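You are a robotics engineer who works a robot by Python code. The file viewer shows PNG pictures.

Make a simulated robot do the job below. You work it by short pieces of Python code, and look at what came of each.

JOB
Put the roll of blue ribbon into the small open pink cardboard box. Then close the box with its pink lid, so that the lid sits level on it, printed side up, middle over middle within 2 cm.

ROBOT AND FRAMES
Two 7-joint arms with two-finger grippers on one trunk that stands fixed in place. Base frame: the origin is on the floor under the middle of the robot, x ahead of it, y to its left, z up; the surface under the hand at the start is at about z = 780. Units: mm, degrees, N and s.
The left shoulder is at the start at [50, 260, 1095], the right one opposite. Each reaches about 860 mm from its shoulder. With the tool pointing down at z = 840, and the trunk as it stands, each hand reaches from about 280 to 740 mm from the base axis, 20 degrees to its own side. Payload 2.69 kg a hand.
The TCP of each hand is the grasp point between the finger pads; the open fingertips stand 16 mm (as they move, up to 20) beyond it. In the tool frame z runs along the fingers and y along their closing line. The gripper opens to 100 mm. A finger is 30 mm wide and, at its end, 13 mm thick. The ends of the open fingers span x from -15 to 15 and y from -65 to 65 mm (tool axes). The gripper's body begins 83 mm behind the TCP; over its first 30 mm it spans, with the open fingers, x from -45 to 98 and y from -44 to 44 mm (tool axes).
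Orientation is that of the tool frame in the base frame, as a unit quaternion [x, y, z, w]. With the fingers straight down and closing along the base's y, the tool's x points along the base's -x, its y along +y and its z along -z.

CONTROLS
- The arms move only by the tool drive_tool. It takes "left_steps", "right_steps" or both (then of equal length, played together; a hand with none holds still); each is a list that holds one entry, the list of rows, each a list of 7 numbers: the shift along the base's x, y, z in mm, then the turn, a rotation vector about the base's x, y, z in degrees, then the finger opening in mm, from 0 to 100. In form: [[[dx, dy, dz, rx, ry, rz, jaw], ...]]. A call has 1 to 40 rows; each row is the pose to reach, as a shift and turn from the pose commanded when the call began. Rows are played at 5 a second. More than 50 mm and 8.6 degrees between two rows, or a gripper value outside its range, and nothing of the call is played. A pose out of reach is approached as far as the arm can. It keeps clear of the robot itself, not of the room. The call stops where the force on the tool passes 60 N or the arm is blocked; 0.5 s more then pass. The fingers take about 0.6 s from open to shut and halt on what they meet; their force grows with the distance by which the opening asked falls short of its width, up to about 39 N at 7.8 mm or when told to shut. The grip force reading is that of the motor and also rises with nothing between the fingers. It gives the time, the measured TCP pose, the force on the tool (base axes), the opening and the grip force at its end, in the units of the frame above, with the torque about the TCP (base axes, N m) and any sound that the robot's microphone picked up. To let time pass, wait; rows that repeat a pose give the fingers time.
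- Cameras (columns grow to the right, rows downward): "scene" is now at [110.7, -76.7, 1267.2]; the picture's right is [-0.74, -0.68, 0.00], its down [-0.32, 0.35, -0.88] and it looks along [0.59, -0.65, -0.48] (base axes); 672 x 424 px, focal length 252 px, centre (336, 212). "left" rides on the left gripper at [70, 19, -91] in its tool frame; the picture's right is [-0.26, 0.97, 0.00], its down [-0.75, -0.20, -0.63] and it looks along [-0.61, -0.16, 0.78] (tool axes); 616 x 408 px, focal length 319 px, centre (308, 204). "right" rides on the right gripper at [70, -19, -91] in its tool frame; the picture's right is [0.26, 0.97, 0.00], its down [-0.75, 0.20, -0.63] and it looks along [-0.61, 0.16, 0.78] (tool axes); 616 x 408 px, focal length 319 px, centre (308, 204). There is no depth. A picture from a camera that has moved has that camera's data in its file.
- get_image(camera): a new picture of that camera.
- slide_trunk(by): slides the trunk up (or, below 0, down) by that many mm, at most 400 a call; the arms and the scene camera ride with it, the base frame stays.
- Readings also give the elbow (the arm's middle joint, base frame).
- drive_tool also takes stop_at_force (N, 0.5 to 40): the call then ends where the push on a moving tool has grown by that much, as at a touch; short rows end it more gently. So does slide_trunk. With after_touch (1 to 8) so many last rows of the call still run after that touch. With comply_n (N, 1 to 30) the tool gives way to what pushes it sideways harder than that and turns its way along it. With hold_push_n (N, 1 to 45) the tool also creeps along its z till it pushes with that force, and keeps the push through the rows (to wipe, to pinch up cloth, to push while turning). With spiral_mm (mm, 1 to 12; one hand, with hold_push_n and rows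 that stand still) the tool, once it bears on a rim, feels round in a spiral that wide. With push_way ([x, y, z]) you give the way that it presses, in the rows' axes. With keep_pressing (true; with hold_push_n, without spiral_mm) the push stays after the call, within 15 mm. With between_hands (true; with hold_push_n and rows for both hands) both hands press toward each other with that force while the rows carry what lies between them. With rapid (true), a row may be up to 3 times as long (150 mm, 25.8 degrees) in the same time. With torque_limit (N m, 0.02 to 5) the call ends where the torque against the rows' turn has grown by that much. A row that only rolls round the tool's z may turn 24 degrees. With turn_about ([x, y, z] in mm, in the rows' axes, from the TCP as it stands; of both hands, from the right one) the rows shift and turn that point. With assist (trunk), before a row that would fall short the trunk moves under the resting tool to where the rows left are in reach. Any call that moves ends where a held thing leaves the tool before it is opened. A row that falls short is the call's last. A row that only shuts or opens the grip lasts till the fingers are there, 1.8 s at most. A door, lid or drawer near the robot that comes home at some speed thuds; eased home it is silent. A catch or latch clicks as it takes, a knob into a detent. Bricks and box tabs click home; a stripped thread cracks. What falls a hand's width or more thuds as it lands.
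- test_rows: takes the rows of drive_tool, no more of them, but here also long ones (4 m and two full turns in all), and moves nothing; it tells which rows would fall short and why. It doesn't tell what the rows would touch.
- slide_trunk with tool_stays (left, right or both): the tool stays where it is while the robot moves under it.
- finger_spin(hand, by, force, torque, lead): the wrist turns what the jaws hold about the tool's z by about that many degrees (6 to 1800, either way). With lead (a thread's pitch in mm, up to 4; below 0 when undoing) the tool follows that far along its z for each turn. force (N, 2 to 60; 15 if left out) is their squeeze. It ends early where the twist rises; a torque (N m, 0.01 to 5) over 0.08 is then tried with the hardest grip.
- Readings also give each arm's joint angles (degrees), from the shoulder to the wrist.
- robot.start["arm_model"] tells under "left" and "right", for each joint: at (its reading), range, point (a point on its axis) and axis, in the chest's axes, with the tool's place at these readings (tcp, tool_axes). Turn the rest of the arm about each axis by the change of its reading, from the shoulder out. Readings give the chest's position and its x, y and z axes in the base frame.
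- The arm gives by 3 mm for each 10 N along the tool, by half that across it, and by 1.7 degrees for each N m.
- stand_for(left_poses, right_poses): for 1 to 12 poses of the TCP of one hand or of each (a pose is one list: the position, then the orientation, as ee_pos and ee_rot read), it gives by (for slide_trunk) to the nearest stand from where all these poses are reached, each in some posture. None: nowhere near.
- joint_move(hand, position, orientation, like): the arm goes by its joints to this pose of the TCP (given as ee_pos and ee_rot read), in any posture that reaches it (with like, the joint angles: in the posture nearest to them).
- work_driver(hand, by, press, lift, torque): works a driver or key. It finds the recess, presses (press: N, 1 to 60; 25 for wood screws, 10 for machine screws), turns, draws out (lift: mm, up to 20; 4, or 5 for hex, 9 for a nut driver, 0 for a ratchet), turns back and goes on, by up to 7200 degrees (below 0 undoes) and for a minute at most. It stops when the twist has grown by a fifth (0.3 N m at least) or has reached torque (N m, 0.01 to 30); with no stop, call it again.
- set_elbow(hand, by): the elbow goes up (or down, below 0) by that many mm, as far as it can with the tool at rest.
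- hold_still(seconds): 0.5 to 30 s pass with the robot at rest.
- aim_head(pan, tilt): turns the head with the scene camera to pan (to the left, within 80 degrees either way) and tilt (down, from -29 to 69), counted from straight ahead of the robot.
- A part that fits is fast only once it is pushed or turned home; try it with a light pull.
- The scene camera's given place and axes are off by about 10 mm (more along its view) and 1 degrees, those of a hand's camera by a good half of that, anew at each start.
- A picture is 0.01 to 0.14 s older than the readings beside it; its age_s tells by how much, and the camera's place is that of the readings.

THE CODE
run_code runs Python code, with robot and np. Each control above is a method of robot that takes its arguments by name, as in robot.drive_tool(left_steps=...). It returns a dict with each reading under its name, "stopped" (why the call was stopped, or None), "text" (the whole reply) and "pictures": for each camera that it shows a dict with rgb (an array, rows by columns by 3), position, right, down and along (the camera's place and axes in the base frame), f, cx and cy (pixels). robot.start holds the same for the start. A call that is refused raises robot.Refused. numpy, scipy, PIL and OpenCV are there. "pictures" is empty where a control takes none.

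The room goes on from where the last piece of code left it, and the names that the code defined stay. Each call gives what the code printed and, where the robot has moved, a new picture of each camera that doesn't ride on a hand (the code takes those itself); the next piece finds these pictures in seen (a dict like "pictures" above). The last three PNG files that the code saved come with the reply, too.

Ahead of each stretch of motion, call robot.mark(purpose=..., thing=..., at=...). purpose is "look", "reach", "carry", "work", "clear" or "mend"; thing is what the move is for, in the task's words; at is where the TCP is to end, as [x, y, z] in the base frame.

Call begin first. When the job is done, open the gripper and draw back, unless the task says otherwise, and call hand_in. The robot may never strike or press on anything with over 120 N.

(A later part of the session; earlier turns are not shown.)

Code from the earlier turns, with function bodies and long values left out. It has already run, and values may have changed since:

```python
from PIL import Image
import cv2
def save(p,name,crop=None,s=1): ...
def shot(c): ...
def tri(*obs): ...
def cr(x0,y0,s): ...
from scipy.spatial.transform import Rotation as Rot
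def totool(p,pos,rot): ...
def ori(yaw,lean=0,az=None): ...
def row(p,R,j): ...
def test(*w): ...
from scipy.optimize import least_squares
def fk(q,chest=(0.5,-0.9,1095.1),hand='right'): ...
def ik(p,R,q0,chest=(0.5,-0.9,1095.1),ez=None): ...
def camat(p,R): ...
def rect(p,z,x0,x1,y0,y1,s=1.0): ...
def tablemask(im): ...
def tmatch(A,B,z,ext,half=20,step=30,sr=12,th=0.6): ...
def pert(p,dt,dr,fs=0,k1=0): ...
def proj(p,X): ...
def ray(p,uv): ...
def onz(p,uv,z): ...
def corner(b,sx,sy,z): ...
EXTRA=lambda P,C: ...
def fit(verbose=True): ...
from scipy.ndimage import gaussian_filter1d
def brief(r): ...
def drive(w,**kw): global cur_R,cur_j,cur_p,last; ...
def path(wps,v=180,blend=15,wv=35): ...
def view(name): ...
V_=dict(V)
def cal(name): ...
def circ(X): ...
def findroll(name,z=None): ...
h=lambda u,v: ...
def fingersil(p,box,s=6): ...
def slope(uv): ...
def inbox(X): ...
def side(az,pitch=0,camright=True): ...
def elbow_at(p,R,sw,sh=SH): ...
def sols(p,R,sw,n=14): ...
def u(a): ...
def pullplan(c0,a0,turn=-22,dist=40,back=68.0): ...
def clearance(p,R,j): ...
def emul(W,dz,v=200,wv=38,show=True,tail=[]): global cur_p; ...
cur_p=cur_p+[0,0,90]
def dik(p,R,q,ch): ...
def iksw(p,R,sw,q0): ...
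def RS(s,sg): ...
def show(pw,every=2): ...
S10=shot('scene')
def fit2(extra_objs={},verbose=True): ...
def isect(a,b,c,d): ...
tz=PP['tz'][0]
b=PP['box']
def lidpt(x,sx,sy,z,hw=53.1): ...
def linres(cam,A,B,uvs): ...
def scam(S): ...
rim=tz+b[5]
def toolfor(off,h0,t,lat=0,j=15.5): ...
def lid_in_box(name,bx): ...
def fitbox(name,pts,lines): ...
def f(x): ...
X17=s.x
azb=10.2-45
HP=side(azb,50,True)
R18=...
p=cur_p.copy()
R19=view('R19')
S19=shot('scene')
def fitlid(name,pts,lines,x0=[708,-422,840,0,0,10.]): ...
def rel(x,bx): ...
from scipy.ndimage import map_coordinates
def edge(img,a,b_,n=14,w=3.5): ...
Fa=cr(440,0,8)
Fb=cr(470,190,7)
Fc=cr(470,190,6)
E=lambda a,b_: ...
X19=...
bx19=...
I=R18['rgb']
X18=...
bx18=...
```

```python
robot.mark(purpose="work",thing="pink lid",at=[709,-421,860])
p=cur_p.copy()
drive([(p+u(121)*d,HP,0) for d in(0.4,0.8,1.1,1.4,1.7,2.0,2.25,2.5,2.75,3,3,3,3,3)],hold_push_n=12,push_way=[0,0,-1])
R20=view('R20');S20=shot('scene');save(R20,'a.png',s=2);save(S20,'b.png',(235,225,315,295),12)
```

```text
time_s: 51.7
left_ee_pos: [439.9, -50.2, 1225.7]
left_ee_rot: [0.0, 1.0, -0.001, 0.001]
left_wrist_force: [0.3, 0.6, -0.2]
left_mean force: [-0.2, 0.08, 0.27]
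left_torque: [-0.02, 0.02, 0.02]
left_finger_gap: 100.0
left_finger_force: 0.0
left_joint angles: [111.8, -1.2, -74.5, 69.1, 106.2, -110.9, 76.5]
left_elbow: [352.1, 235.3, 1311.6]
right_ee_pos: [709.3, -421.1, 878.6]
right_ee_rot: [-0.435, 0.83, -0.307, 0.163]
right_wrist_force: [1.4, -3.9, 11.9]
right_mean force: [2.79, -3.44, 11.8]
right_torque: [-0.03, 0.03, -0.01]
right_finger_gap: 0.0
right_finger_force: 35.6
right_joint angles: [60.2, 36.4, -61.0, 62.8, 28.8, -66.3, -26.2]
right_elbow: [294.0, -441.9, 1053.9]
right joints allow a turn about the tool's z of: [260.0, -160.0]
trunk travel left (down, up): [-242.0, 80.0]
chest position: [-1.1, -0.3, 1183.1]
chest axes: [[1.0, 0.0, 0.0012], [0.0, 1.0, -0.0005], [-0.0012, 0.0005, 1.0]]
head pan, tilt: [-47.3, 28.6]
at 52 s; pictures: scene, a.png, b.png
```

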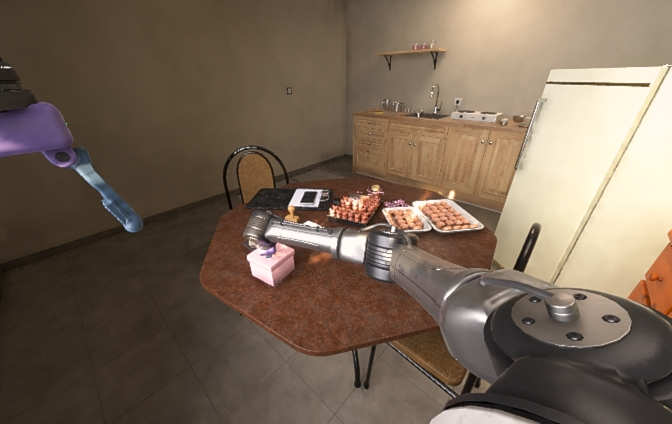

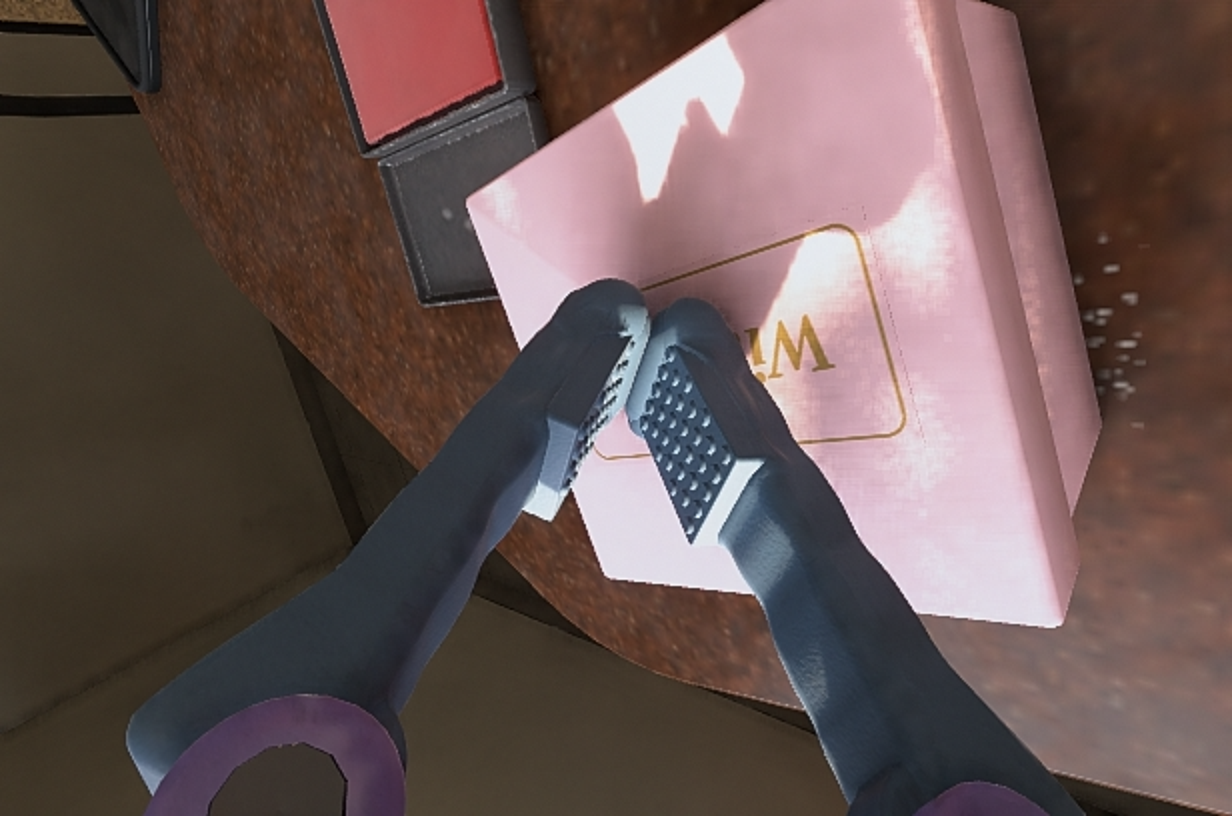

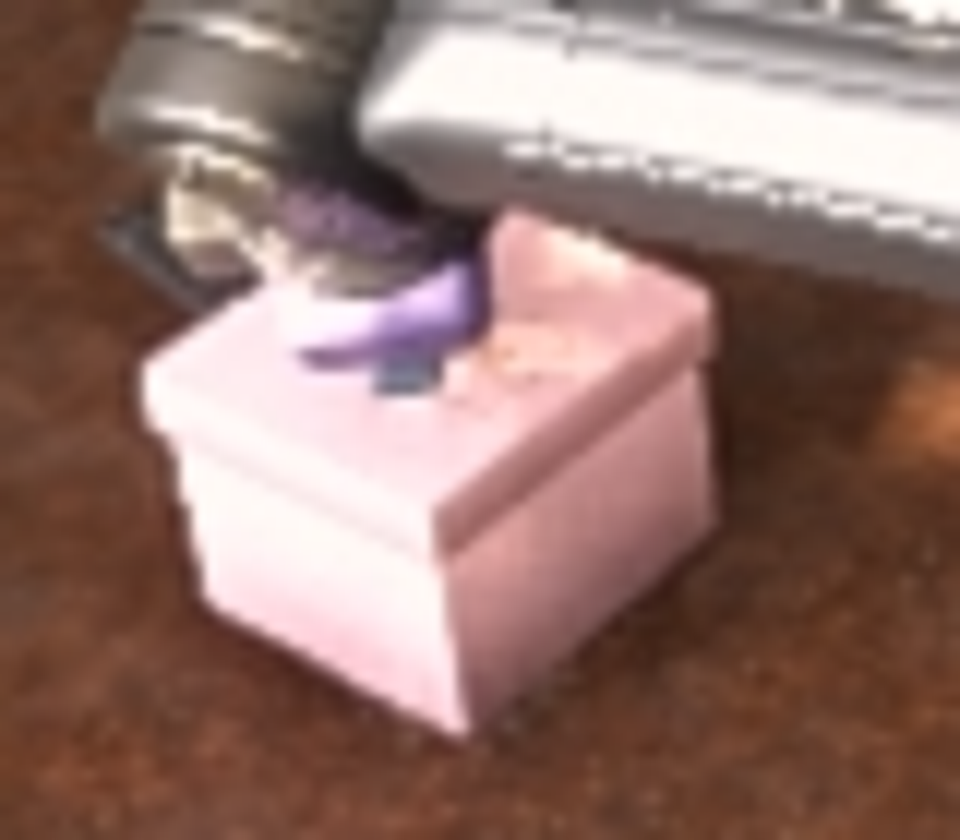

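```python
p=cur_p.copy()
drive([(p+u(116)*d,HP,0) for d in(0,0,0,0,0,0.3,0.6,0.9,1.2,1.5,1.75,2.0,2.25,2.5,2.5,2.5)],hold_push_n=1,push_way=[0,0,-1])
R21=view('R21');S21=shot('scene');save(R21,'a.png',s=2);save(S21,'b.png',(235,225,315,295),12)
def track(name,x0,b0):
    c=cal(name);I=c['rgb'];x,bx=np.array(x0),np.array(b0)
    def seg(A,B,rs,w): return np.vstack([edge(I,proj(c,A+(B-A)*s0),proj(c,A+(B-A)*s1),n=5,w=w) for s0,s1 in rs])
    LL=[((-1,-1,19.6,52.8),(1,-1,19.6,52.8),[(.3,.93)]),((1,-1,19.6,52.8),(1,1,19.6,52.8),[(.05,.25),(.8,.95)]),((1,1,19.6,52.8),(-1,1,19.6,52.8),[(.05,.35),(.82,.96)]),((-1,1,0),(-1,-1,0),[(.04,.75)]),((-1,1,0,52.7),(-1,1,20,52.7),[(.2,.8)])]
    x=fitlid(name,[],[(k1,k2,seg(lidpt(x,*k1),lidpt(x,*k2),rs,3)) for k1,k2,rs in LL],x0=x)
    P=lambda sx,sy,t,ins=0:corner([bx[0],bx[1],bx[2],100-2*ins,99.6-2*ins],sx,sy,tz+bx[3]+t*b[5])
    BL=[((-1,1,0),(-1,-1,0),[(.25,.93)]),((-1,1,0,.4),(-1,1,1,.4),[(.25,.7)]),((-1,-1,0,.4),(-1,-1,1,.4),[(.08,.3)])]
    bx=fitbox(name,[],[(k1,k2,seg(P(*k1),P(*k2),rs,3)) for k1,k2,rs in BL])
    print(rel(x,bx));return x,bx
def shifted(name,ref,x,bx):
    d=V_[name][2]-V_[ref][2];return x+np.r_[d,0,0,0],bx+np.r_[d[:2],0,d[2]]
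for n in('R19','R20','R21'): out=track(n,*shifted(n,'R19',X19,bx19))
```

```text
time_s: 55.1
left_ee_pos: [442.5, -50.4, 1225.6]
left_ee_rot: [0.0, 1.0, 0.0, 0.0]
left_wrist_force: [0.2, 0.4, -0.2]
left_mean force: [0.07, 0.18, -0.15]
left_torque: [0.0, -0.05, 0.03]
left_finger_gap: 100.0
left_finger_force: 0.0
left_joint angles: [111.8, -1.2, -74.5, 69.1, 106.2, -110.9, 76.5]
left_elbow: [352.1, 235.3, 1311.6]
right_ee_pos: [708.9, -417.4, 874.8]
right_ee_rot: [-0.436, 0.832, -0.304, 0.161]
right_wrist_force: [1.4, 0.8, -0.3]
right_mean force: [-0.06, 0.45, -0.57]
right_torque: [-0.02, -0.01, -0.04]
right_finger_gap: 0.0
right_finger_force: 35.8
right_joint angles: [60.0, 36.4, -61.0, 63.3, 29.1, -67.0, -26.1]
right_elbow: [293.9, -440.8, 1052.4]
right joints allow a turn about the tool's z of: [260.0, -160.0]
trunk travel left (down, up): [-242.0, 80.0]
chest position: [-0.6, 0.2, 1184.1]
chest axes: [[1.0, 0.0, -0.0001], [0.0, 1.0, 0.0], [0.0001, 0.0, 1.0]]
head pan, tilt: [-47.3, 28.6]
[ 708.46 -422.03  838.4     0.05   -0.06    9.81] [-0.05  0.29 -0.36  0.09 -0.07  0.02 -0.08  0.02  0.12  0.01  0.01  0.01  0.    0.    0.   -0.13  0.08  0.19 -0.09  0.02  0.11 -0.08  0.13  0.04 -0.05  0.31
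  0.18  0.04  0.    0.07  0.14  0.13  0.03  0.22  0.02]
[ 707.68 -420.72    9.66   -0.11] [-0.11 -0.16 -0.16  0.04 -0.06  0.05 -0.12 -0.22 -0.02  0.08  0.07  0.22  0.02  0.02 -0.08 -0.08]
[[-52.69  51.54  -1.24]
 [ 53.51  51.82  -1.13]
 [ 53.78 -54.38  -1.21]
 [-52.42 -54.66  -1.32]
 [  0.54  -1.42  -1.22]]
[ 707.78 -419.84  838.37   -0.17    0.94   10.26] [ 0.49  0.08 -0.32 -0.73 -1.33 -1.89  0.96  1.02  0.87  0.83  0.26  0.23  0.2   0.17  0.14 -0.21 -0.45 -0.19 -0.12 -0.36  0.    0.16 -0.08  0.08  0.24  0.32
  0.25  1.08  1.01 -0.07 -1.23  1.44 -2.19  0.98  2.55]
[ 706.77 -419.74   10.55    1.38] [ 1.38  1.36  0.87  1.98 -0.52 -0.51  0.02  1.69  1.55 -2.68  1.58 -0.22 -0.19 -0.26 -0.33 -0.2 ]
[[-51.85  53.08  -1.87]
 [ 54.33  52.54  -3.63]
 [ 53.8  -53.65  -3.63]
 [-52.39 -53.12  -1.87]
 [  0.97  -0.29  -2.75]]
[ 706.77 -417.1   836.15    0.21    0.59    9.95] [-0.74 -0.75  0.75  2.75  0.24 -2.07  1.45  1.58 -2.39 -0.57  0.99 -0.99 -0.78  1.84 -2.74 -0.61  0.88  1.47  1.85 -1.96  1.73  0.71 -0.3  -1.12 -0.54  0.46
 -1.13 -1.42  1.89 -1.8   1.22  1.42  0.21 -1.09 -2.4 ]
[ 705.9  -415.49   10.24    0.84] [ 0.84  1.04  0.89  0.25  0.1  -0.34  0.23  0.35  0.27  0.19  0.31 -0.78 -0.86 -0.74  0.68  0.9 ]
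[[-52.25  51.63  -3.64]
 [ 53.95  51.09  -4.64]
 [ 53.4  -55.1   -5.22]
 [-52.79 -54.57  -4.21]
 [  0.58  -1.74  -4.43]]
at 55 s; pictures: scene, a.png, b.png
```

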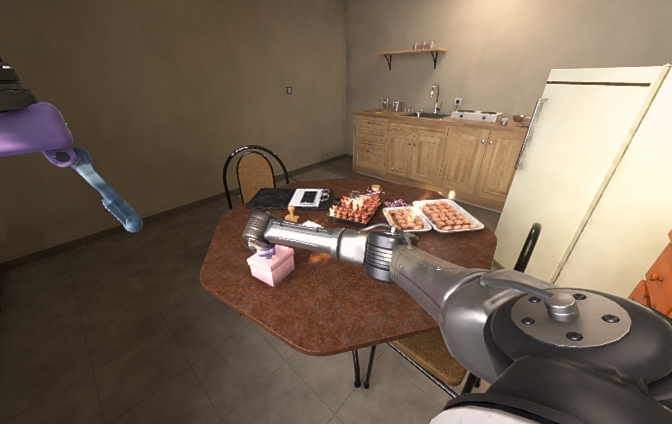

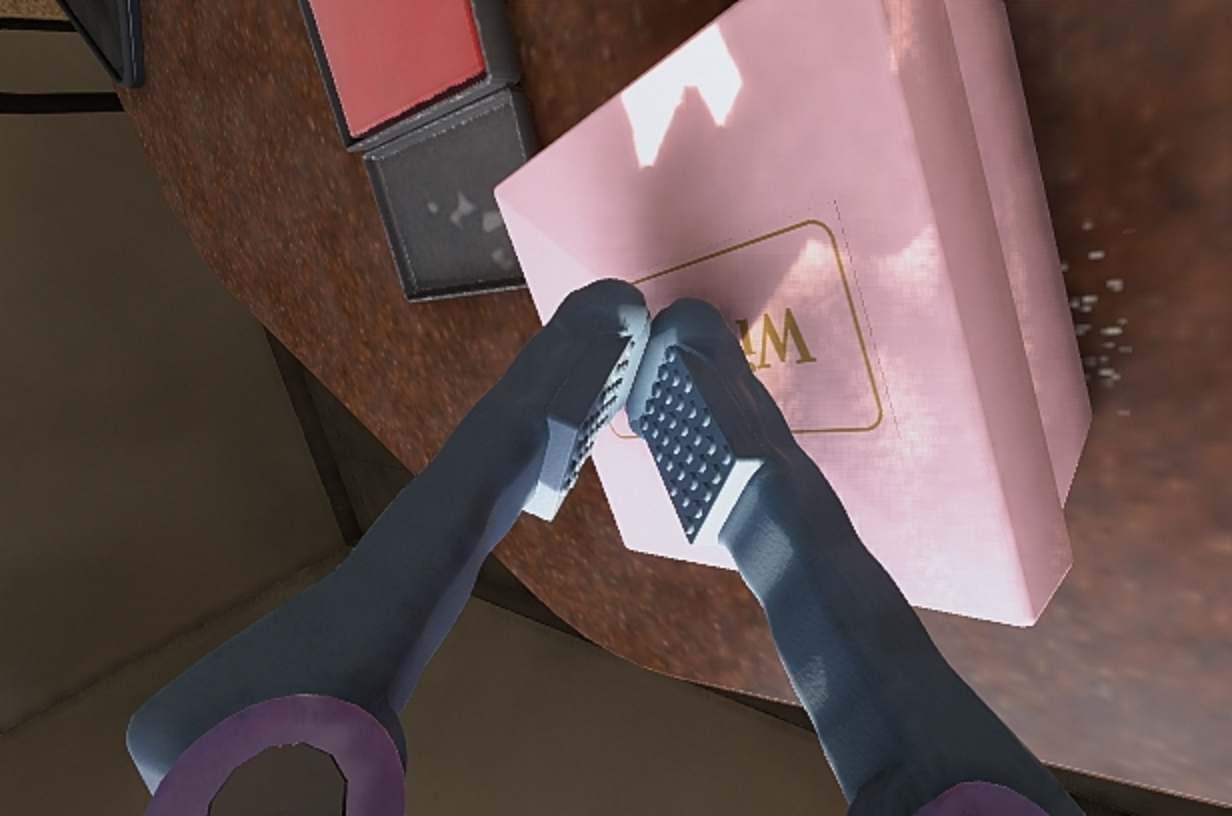

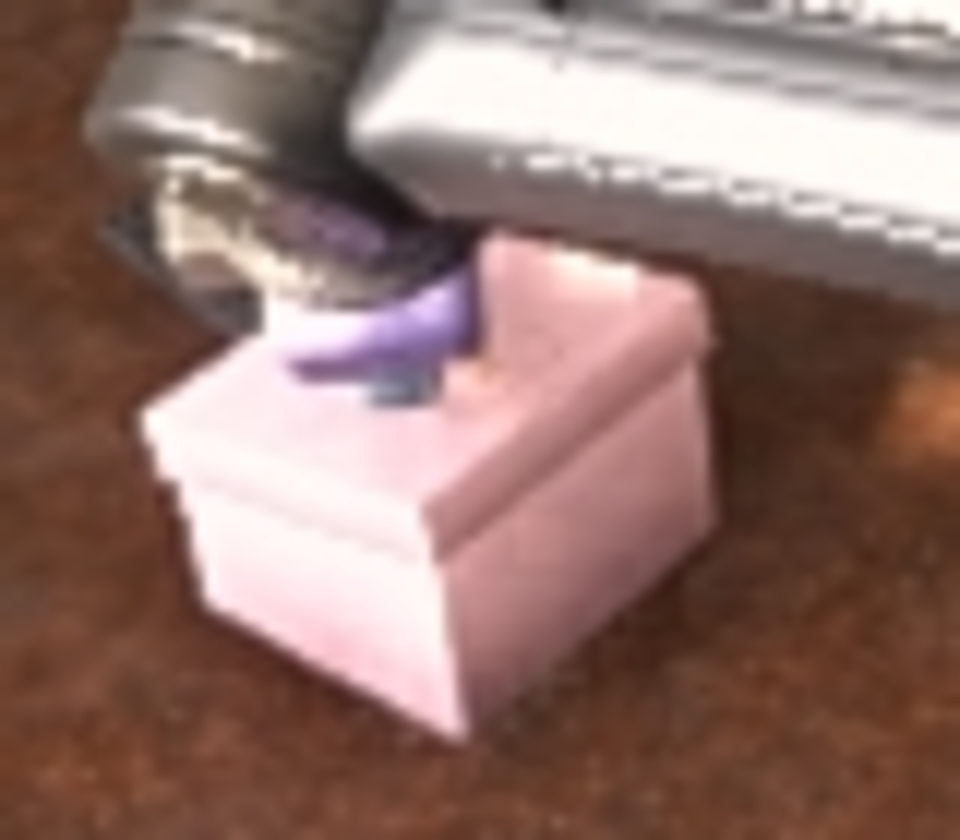

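```python
I=R21['rgb']
X21=fitlid('R21',[((-1,1,0,52.7),h(1073,565))],
 [((-1,-1,19.6,52.8),(1,-1,19.6,52.8),E((512,174),(725,12))),((1,-1,19.6,52.8),(1,1,19.6,52.8),np.vstack([E((501,210),(538,312)),E((597,470),(621,538))])),
  ((1,1,19.6,52.8),(-1,1,19.6,52.8),np.vstack([E((638,551),(728,568)),E((925,607),(1018,625))])),
  ((-1,1,0),(-1,-1,0),E((948,20),(1069,545))),((-1,1,0,52.7),(-1,1,20,52.7),E((1066,578),(1040,617)))],x0=[707,-420,832,0,8,10])
bx21=fitbox('R21',[((-1,1,0,.5),h(1092,415))],[((-1,1,0),(-1,-1,0),E((1008,25),(1078,345))),((-1,1,0,.4),(-1,1,1,.4),E((1088,432),(1068,492)))])
print(rel(X21,bx21))
save(R21,'a.png',(440,0,560,110),8);save(R21,'b.png',(470,190,570,325),7)
```

```text
[ 704.55 -419.    832.27   -1.62    8.91    9.78] [-0.12 -0.12 -0.01 -0.12  0.08  0.27 -0.23  0.03 -0.08  0.01  0.   -0.01  0.    0.05 -0.   -0.05 -0.    0.01  0.01  0.   -0.01  0.09  0.03  0.07  0.01  0.06
  0.1  -0.01 -0.02  0.08  0.07  0.27  0.03  0.12  0.01  0.11 -0.  ]
[ 704.89 -419.06    9.99   -0.  ] [-0.    0.1   0.49 -0.26 -0.11  0.05  0.51  0.66  0.14  0.18  0.21  0.15  0.18]
[[-52.58  53.42   0.81]
 [ 52.3   53.02 -15.9 ]
 [ 51.92 -53.18 -15.75]
 [-52.96 -52.78   0.97]
 [ -0.33   0.12  -7.47]]
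at 55 s; pictures: a.png, b.png
```

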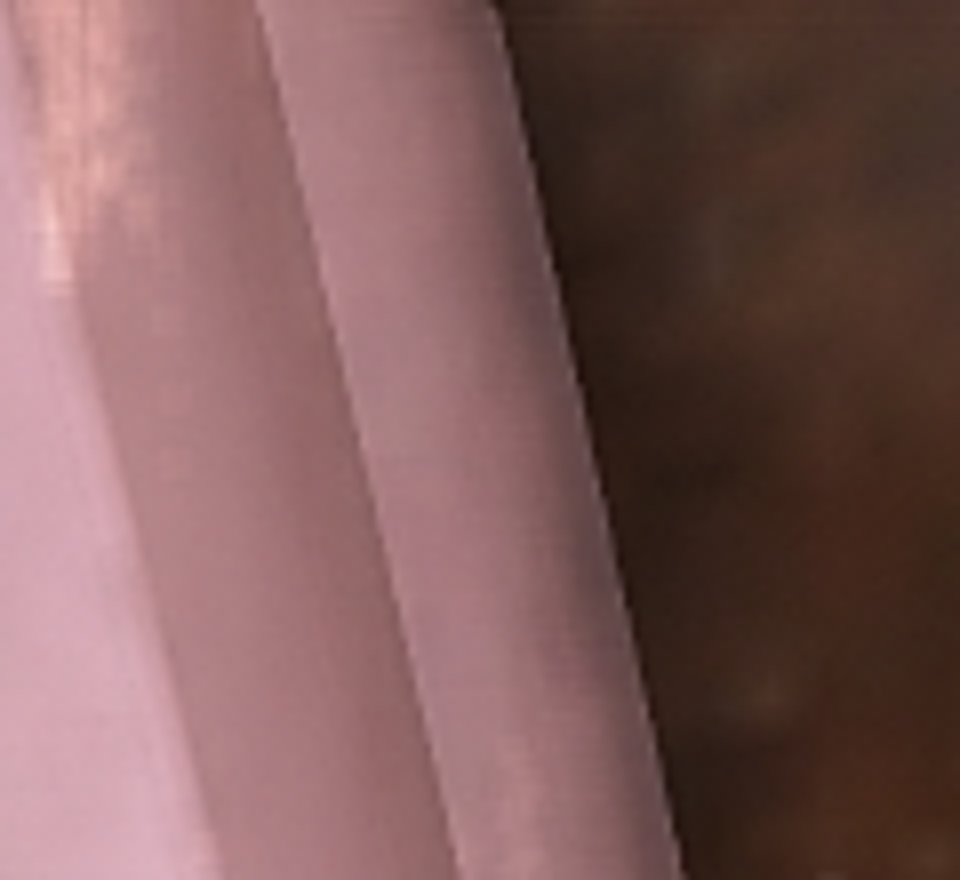

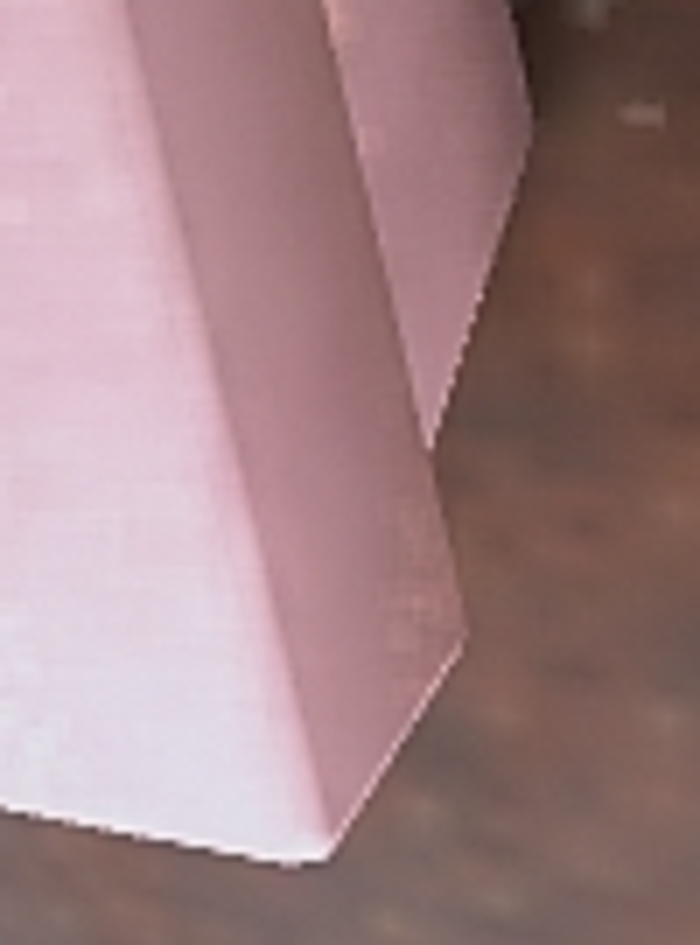

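```python
bc=np.array([704.9,-419.1,0]);bxu=u(9.9)
robot.mark(purpose="work",thing="pink lid",at=(bc-bxu*32+[0,0,862]).round().tolist())
drive([(bc+bxu*x+[0,0,z],HP,0) for x,z in[(0,876.5),(-8,878),(-16,878.5),(-22,878),(-26,877.6),(-29,877.3),(-32,877)]])
R22=view('R22');S22=shot('scene');save(R22,'a.png',s=2);save(S22,'b.png',(235,225,315,295),12)
```

```text
{'stopped': None, 'time_s': 56.8, 'ee_pos': [671.5, -425.0, 879.2], 'ee_rot': [-0.436, 0.832, -0.304, 0.161], 'wrist_force': [0.2, 0.0, 1.1], 'torque': [-0.04, -0.01, 0.03], 'finger_gap': 0.0, 'finger_force': 35.8, 'joint angles': [56.3, 43.0, -60.1, 74.9, 29.0, -70.3, -22.6], 'elbow': [267.4, -470.9, 1051.1], "right joints allow a turn about the tool's z of": [270.0, -170.0], 'chest position': [-0.9, 0.2, 1184.1]}
["right joints allow a turn about the tool's z of: [270.0, -170.0]"]
at 57 s; pictures: scene, a.png, b.png
```

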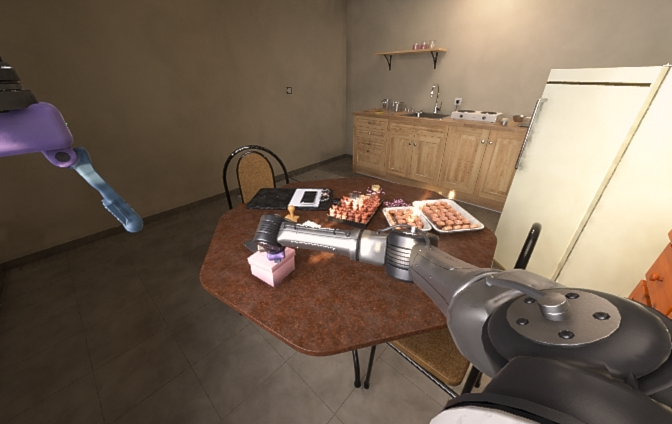

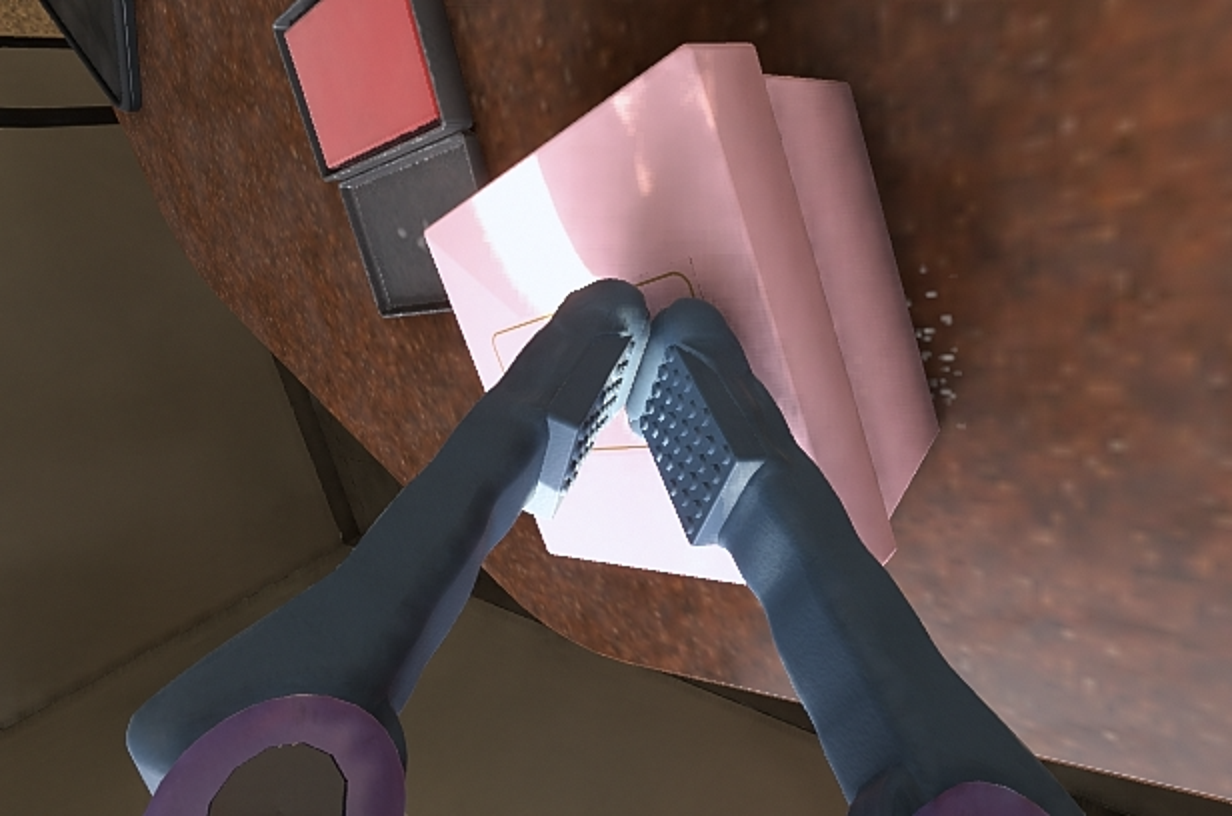

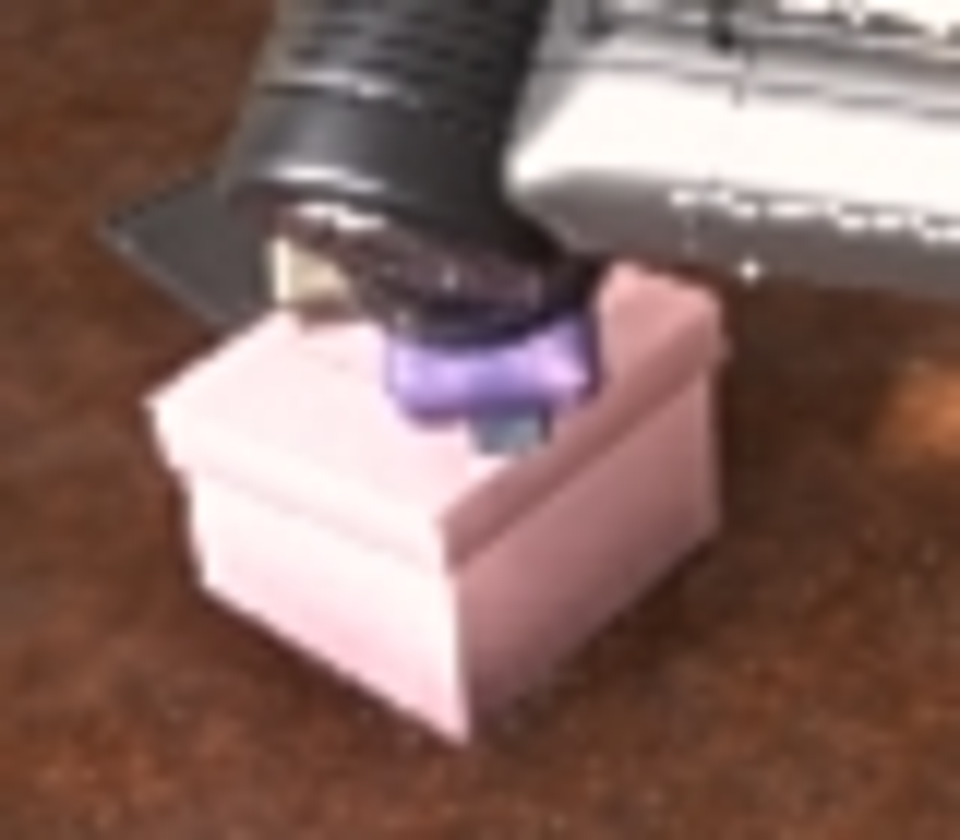

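```python
I=R22['rgb']
X22=fitlid('R22',[((-1,1,0,52.7),h(897,550)),((-1,-1,0,52.7),h(755,43))],
 [((-1,-1,19.6,52.8),(1,-1,19.6,52.8),E((440,220),(670,54))),((1,-1,19.6,52.8),(1,1,19.6,52.8),np.vstack([E((430,250),(480,378)),E((538,525),(546,545))])),
  ((1,1,19.6,52.8),(-1,1,19.6,52.8),E((562,556),(730,582))),
  ((-1,1,0),(-1,-1,0),E((768,90),(885,510))),((-1,-1,0,52.7),(-1,-1,20,52.7),E((695,43),(745,42)))],x0=[701,-420,834,0,6,10])
def fitbox6(name,pts,lines,x0):
    c=cal(name);P=lambda x,sx,sy,z,ins=0:lidpt(x,sx*(50-ins),sy*(49.8-ins),z,hw=1)
    def f(x):
        r=[]
        for k,uv in pts: r.append(proj(c,P(x,*k))-uv)
        for k1,k2,uvs in lines: r.append(linres(c,P(x,*k1),P(x,*k2),uvs))
        r.append([P(x,-1,1,0)[2]-tz,P(x,-1,-1,0)[2]-tz]);return np.concatenate(r)
    s=least_squares(f,x0);print(s.x,s.fun);return s.x
B22=fitbox6('R22',[((-1,1,0,.5),h(940,428)),((-1,-1,0,.5),h(849,82))],[((-1,1,0),(-1,-1,0),E((855,100),(905,295))),((-1,1,0,.4),(-1,1,60,.4),E((933,442),(897,505))),((-1,-1,0,.4),(-1,-1,60,.4),E((775,75),(838,81)))],[705,-419,780,0,-3,10])
Rb6=Rot.from_rotvec(np.radians([B22[3],B22[4],0]))*Rot.from_euler('z',B22[5],degrees=True)
print(np.array([Rb6.inv().apply(lidpt(X22,*k,0)-B22[:3])-[0,0,b[5]] for k in[(-1,1),(1,1),(1,-1),(-1,-1)]]))
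```

```text
[ 699.43 -420.94  835.54   -0.67    4.76    9.83] [-0.28  0.37 -1.18 -0.03  0.06  0.01 -0.03 -0.17 -0.32 -0.03 -0.02 -0.02 -0.11 -0.01  0.09  0.11  0.03  0.05  0.08 -0.1   0.05 -0.2  -0.04 -0.09  0.51  0.21
  0.32  0.02  0.23  0.12  0.14  0.16 -0.22 -0.1 ]
[ 703.79 -419.73  781.24    0.52   -3.94    9.95] [-0.3   0.93 -0.92 -0.04  0.05  0.14  0.23  0.32  0.41  0.12  0.07  0.01 -0.05 -0.    0.06 -0.23 -0.01  0.3   0.21 -0.47 -0.17]
[[-53.08  52.58   1.23]
 [ 51.87  52.41 -14.97]
 [ 51.61 -53.79 -15.55]
 [-53.35 -53.62   0.65]]
at 57 s; pictures: none, as the robot has not moved
```

```python
robot.mark(purpose="work",thing="pink lid",at=(cur_p+bxu*5-[0,0,17]).round().tolist())
p=cur_p.copy()
drive([(p+bxu*d,HP,0) for d in(1.5,3,4.5,5.5,5.5,5.5,5.5,5.5,5.5,5.5,5.5,5.5)],hold_push_n=10,push_way=[0,0,-1])
R23=view('R23');S23=shot('scene');save(R23,'a.png',s=2);save(S23,'b.png',(235,225,315,295),12)
```

```text
time_s: 59.3
left_ee_pos: [440.4, -49.5, 1225.9]
left_ee_rot: [0.0, 1.0, -0.001, 0.001]
left_wrist_force: [-0.7, 1.0, -0.4]
left_mean force: [0.09, 0.12, 0.02]
left_torque: [-0.02, 0.0, -0.05]
left_finger_gap: 100.0
left_finger_force: 0.2
left_joint angles: [111.8, -1.2, -74.5, 69.1, 106.2, -110.9, 76.5]
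left_elbow: [352.1, 235.3, 1311.6]
right_ee_pos: [676.5, -423.7, 863.0]
right_ee_rot: [-0.436, 0.832, -0.304, 0.162]
right_wrist_force: [-0.3, -0.5, 9.4]
right_mean force: [-0.11, -0.57, 5.58]
right_torque: [-0.02, 0.04, 0.0]
right_finger_gap: 0.0
right_finger_force: 36.1
right_joint angles: [55.5, 41.3, -60.4, 71.6, 27.8, -67.7, -22.5]
right_elbow: [270.8, -466.0, 1047.0]
right joints allow a turn about the tool's z of: [270.0, -170.0]
trunk travel left (down, up): [-242.0, 80.0]
chest position: [-0.6, 0.0, 1182.8]
chest axes: [[1.0, 0.0, 0.001], [0.0, 1.0, -0.0006], [-0.001, 0.0006, 1.0]]
head pan, tilt: [-47.3, 28.6]
at 59 s; pictures: scene, a.png, b.png
```

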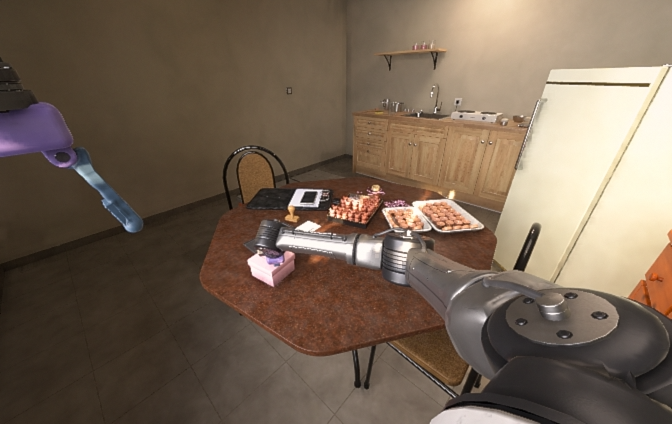

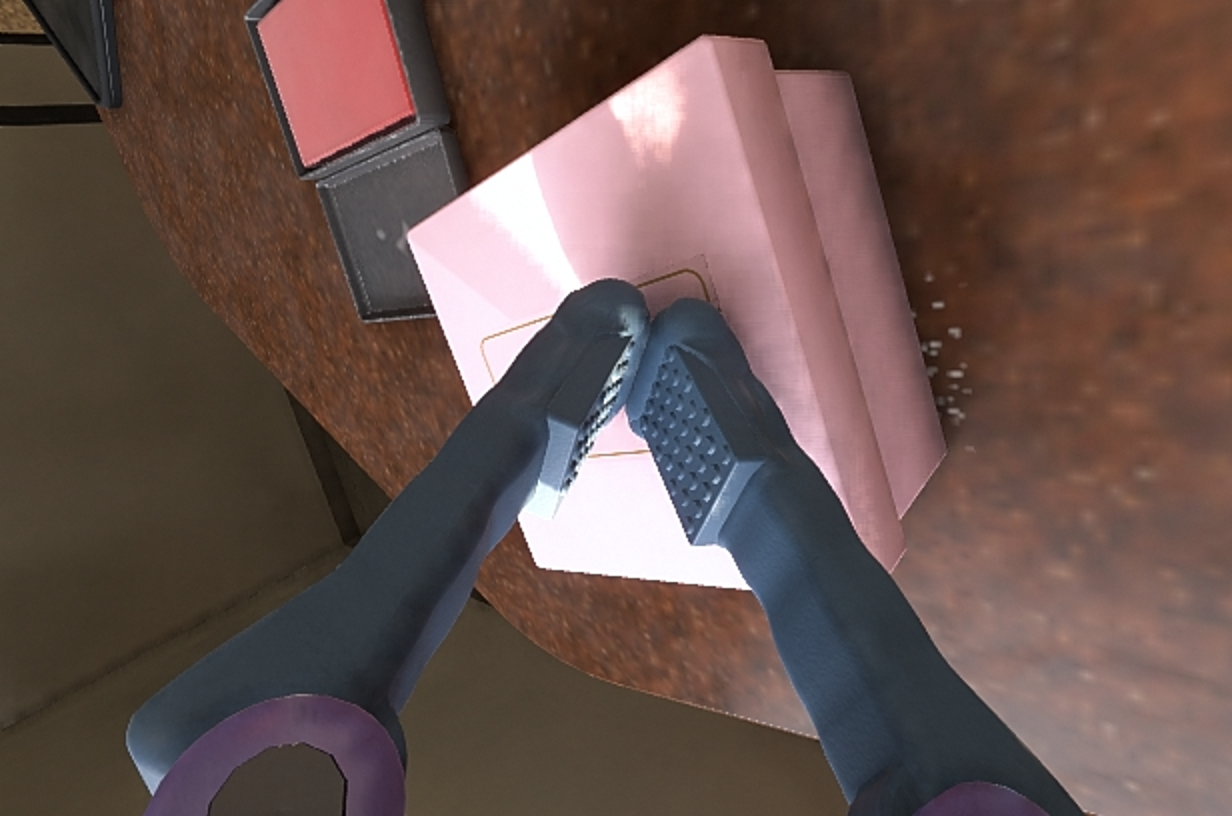

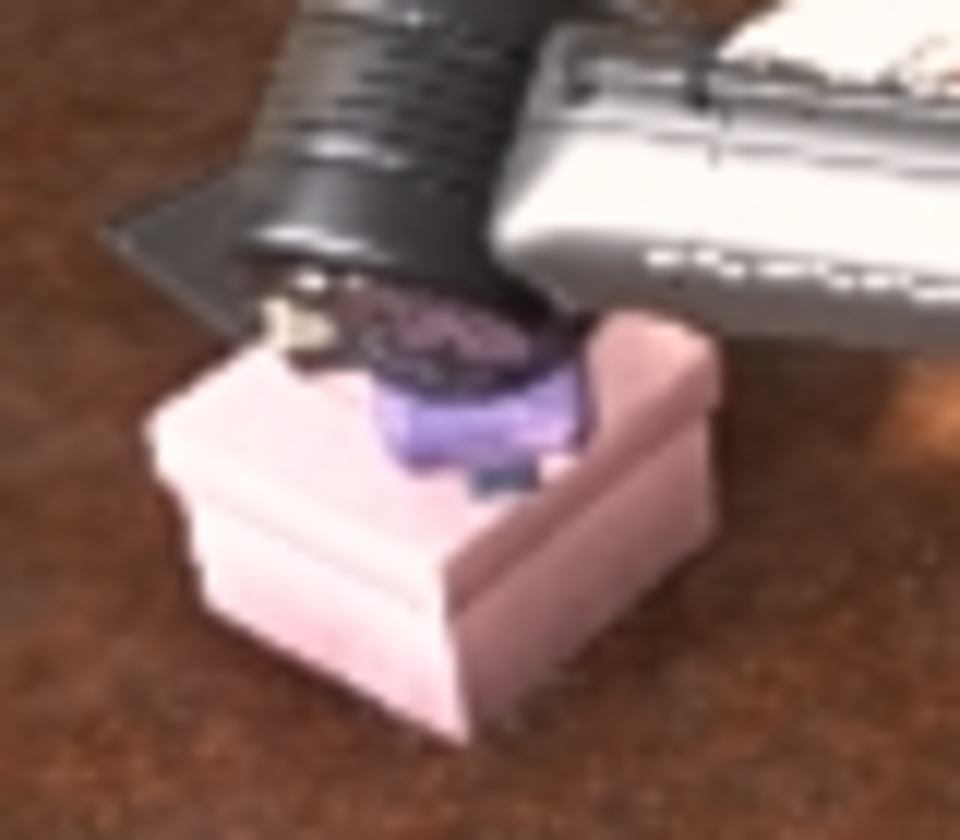

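```python
I=R23['rgb']
X23=fitlid('R23',[((-1,1,0,52.7),h(907,549)),((-1,-1,0,52.7),h(766,41))],
 [((-1,-1,19.6,52.8),(1,-1,19.6,52.8),E((422,222),(690,44))),((1,-1,19.6,52.8),(1,1,19.6,52.8),np.vstack([E((413,255),(468,395)),E((523,533),(533,558))])),
  ((1,1,19.6,52.8),(-1,1,19.6,52.8),E((550,569),(738,588))),
  ((-1,1,0),(-1,-1,0),E((779,90),(896,510))),((-1,-1,0,52.7),(-1,-1,20,52.7),E((714,35),(756,40)))],x0=[705,-420,824,0,0,10])
B23=fitbox6('R23',[((-1,1,0,.5),h(947,453)),((-1,-1,0,.5),h(848,72))],[((-1,1,0),(-1,-1,0),E((855,92),(908,300))),((-1,1,0,.4),(-1,1,60,.4),E((940,465),(908,509))),((-1,-1,0,.4),(-1,-1,60,.4),E((785,70),(838,71)))],[705,-419,778,0,0,10])
robot.mark(purpose="clear",thing="pink lid",at=[590,-385,965])
pw=path([(cur_p+[-4,2,25],HP,0),([640,-405,930],HP,45),([590,-385,965],HP,100)],v=150,blend=10)
t=test(*pw);print(t)
if t.startswith('every') and max(abs(X23[3:5]))<2:
    drive(pw)
    R24=view('R24');S24=shot('scene');save(R24,'a.png',s=2)
    Image.fromarray(np.vstack([cv2.resize(S['rgb'][175:300,215:495],None,fx=4,fy=4,interpolation=cv2.INTER_CUBIC) for S in(S10,S24)])).save('b.png')
```

```text
[ 704.35 -419.54  824.01    0.19   -0.08    9.8 ] [-0.32  0.57 -1.12 -0.62 -0.03 -0.05 -0.17 -0.3  -0.42 -0.07  0.01 -0.11 -0.03  0.05  0.14  0.06  0.07  0.19  0.11 -0.1   0.03 -0.24 -0.21 -0.17  0.26  0.28
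  0.19  0.2   0.22  0.18 -0.07  0.07 -0.08 -0.13]
[ 704.52 -418.9   778.79    0.27   -0.43    9.9 ] [-0.17 -0.28 -0.36  0.06  0.08  0.13  0.28  0.22  0.27  0.31  0.13  0.04 -0.05 -0.13  0.2   0.   -0.19 -0.29 -0.19  0.44  0.11]
every row is in reach
{'stopped': None, 'time_s': 61.2, 'ee_pos': [590.7, -384.3, 958.3], 'ee_rot': [-0.435, 0.833, -0.301, 0.16], 'wrist_force': [0.3, 0.9, 0.5], 'torque': [0.0, -0.02, -0.01], 'finger_gap': 99.3, 'finger_force': 0.1, 'joint angles': [55.6, 52.1, -56.1, 102.2, 32.4, -88.8, -15.7], 'elbow': [238.2, -509.5, 1069.6], "right joints allow a turn about the tool's z of": [250.0, -170.0], 'chest position': [0.3, -0.4, 1183.4]}
["right joints allow a turn about the tool's z of: [250.0, -170.0]"]
at 61 s; pictures: scene, a.png, b.png
```

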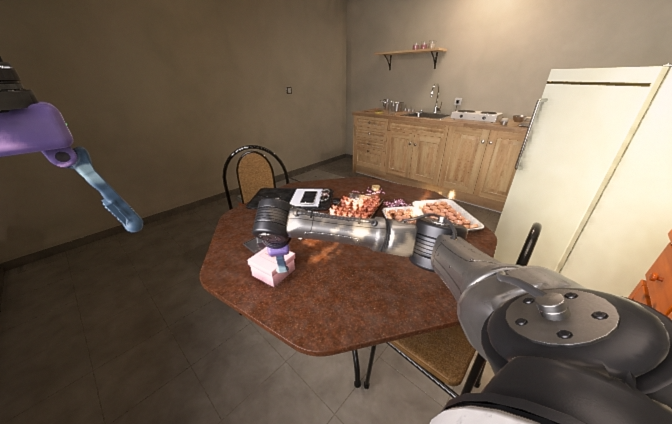

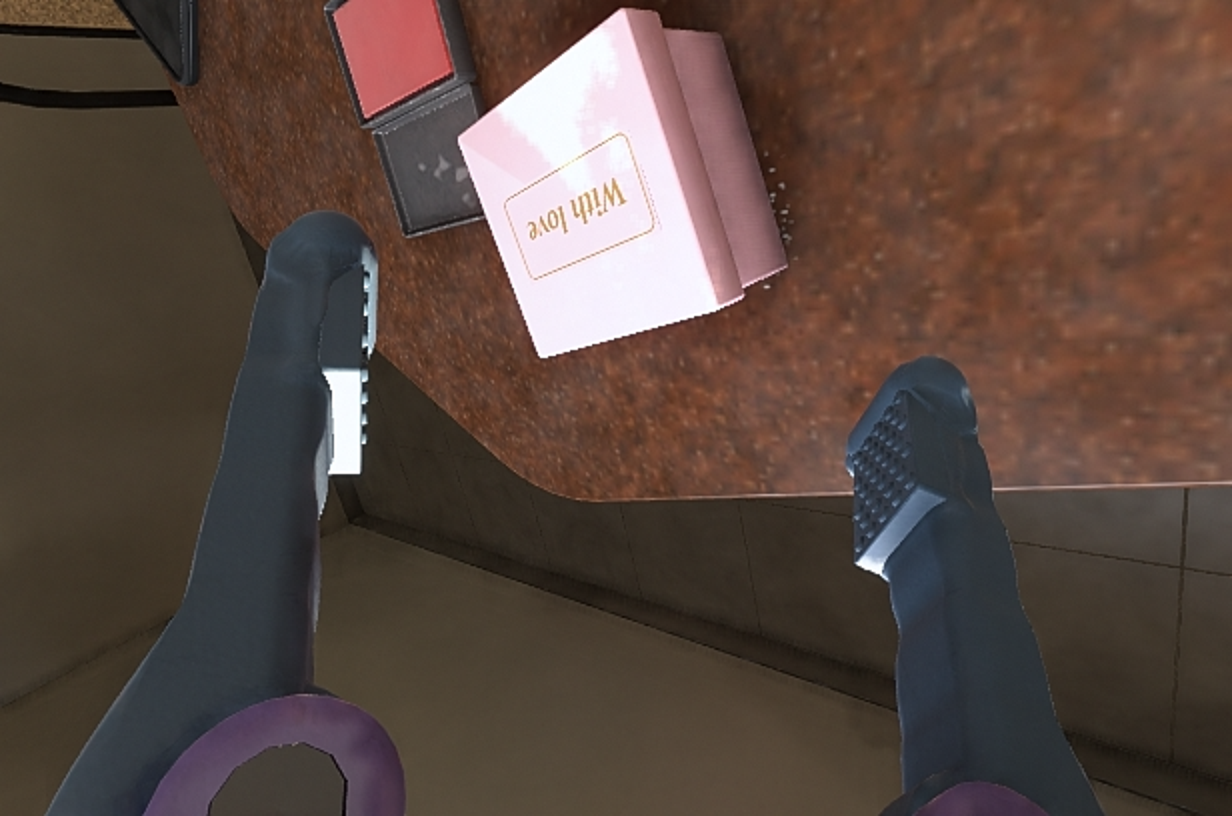

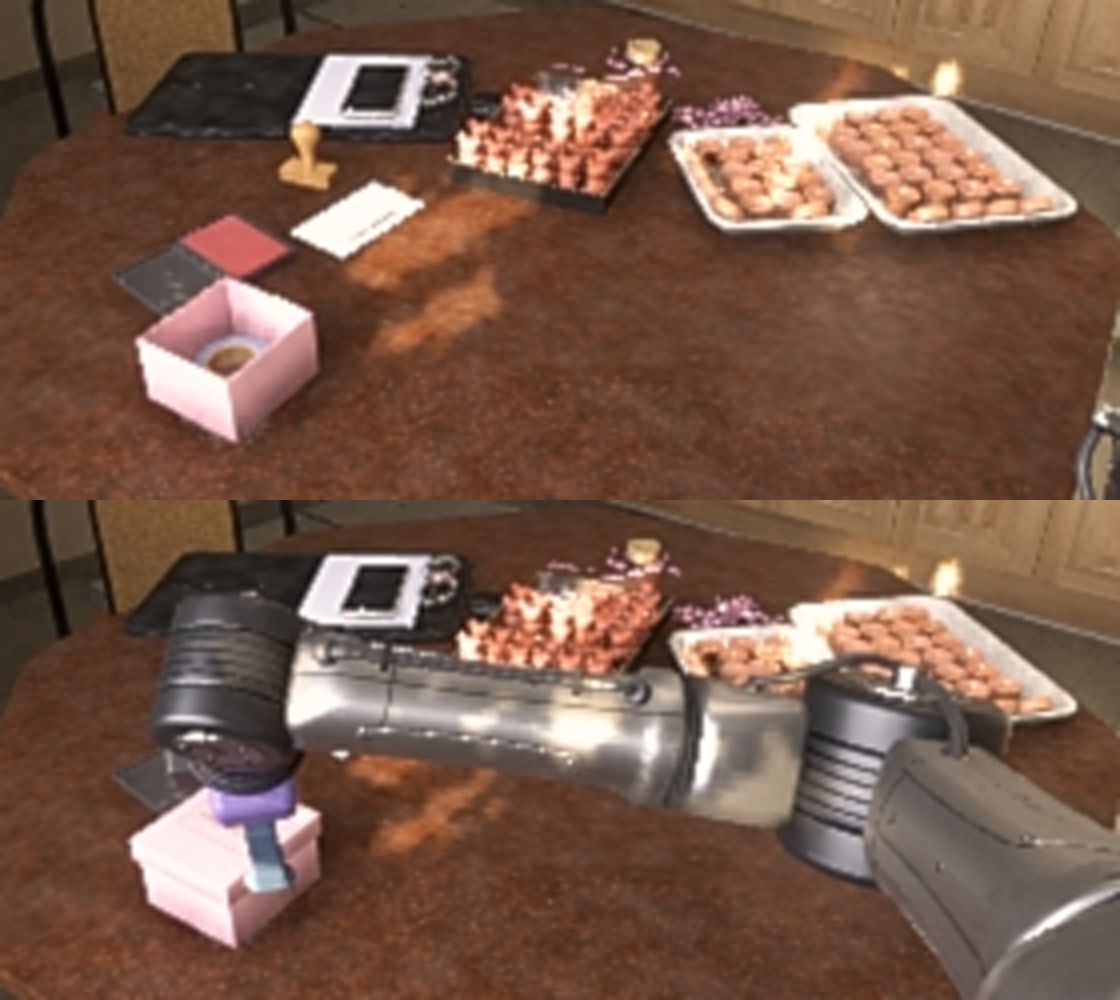

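```python
I=R24['rgb']
X24=fitlid('R24',[((-1,1,0,52.7),h(745,295)),((-1,-1,0,52.7),h(658,13))],
 [((-1,-1,19.6,52.8),(1,-1,19.6,52.8),E((470,128),(610,16))),((1,-1,19.6,52.8),(1,1,19.6,52.8),E((463,153),(535,346))),
  ((1,1,19.6,52.8),(-1,1,19.6,52.8),E((552,356),(705,315))),((-1,1,0),(-1,-1,0),E((668,45),(738,275)))],x0=X23)
B24=fitbox6('R24',[((-1,1,0,.5),h(788,266)),((-1,-1,0,.5),h(720,34))],[((-1,1,0),(-1,-1,0),E((725,50),(757,160))),((-1,-1,0,.4),(-1,-1,60,.4),E((672,28),(712,32)))],B23)
print('centre offset',np.linalg.norm(X24[:2]-B24[:2]),'tilt',np.linalg.norm(X24[3:5]),'skirt below rim',rim-X24[2])
save(shot('right'),'a.png',(200,0,420,200),4)
```

```text
[ 702.11 -419.95  825.43    0.08    0.03    9.54] [ 0.06  0.89 -0.48 -0.6  -0.06 -0.13 -0.2  -0.26 -0.23  0.09  0.1   0.02  0.03  0.05 -0.17 -0.07 -0.18 -0.29 -0.3  -0.05  0.08  0.1   0.12  0.14]
[ 703.13 -419.69  778.8     0.12   -0.77    9.47] [-0.08 -0.07 -0.12 -0.09  0.13  0.06 -0.01  0.02  0.05  0.14 -0.03 -0.2   0.13 -0.24  0.01  0.03]
centre offset 1.051598399230958 tilt 0.08941135213434775 skirt below rim 14.318702726988818
at 61 s; pictures: a.png
```

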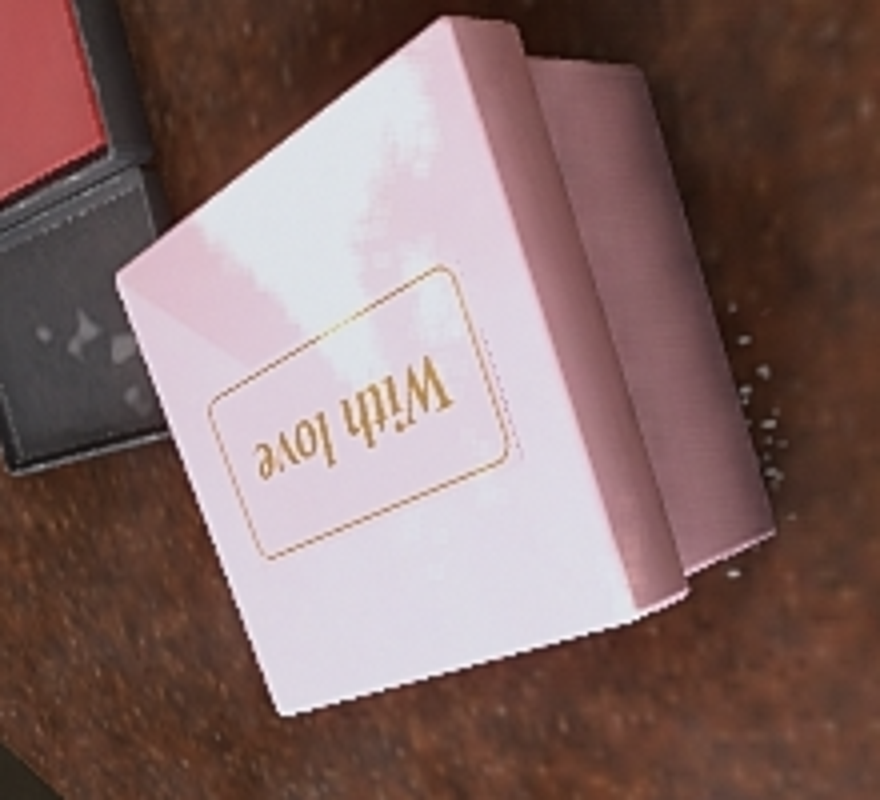

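Request:
hand_in()

```text
Handed in.
```

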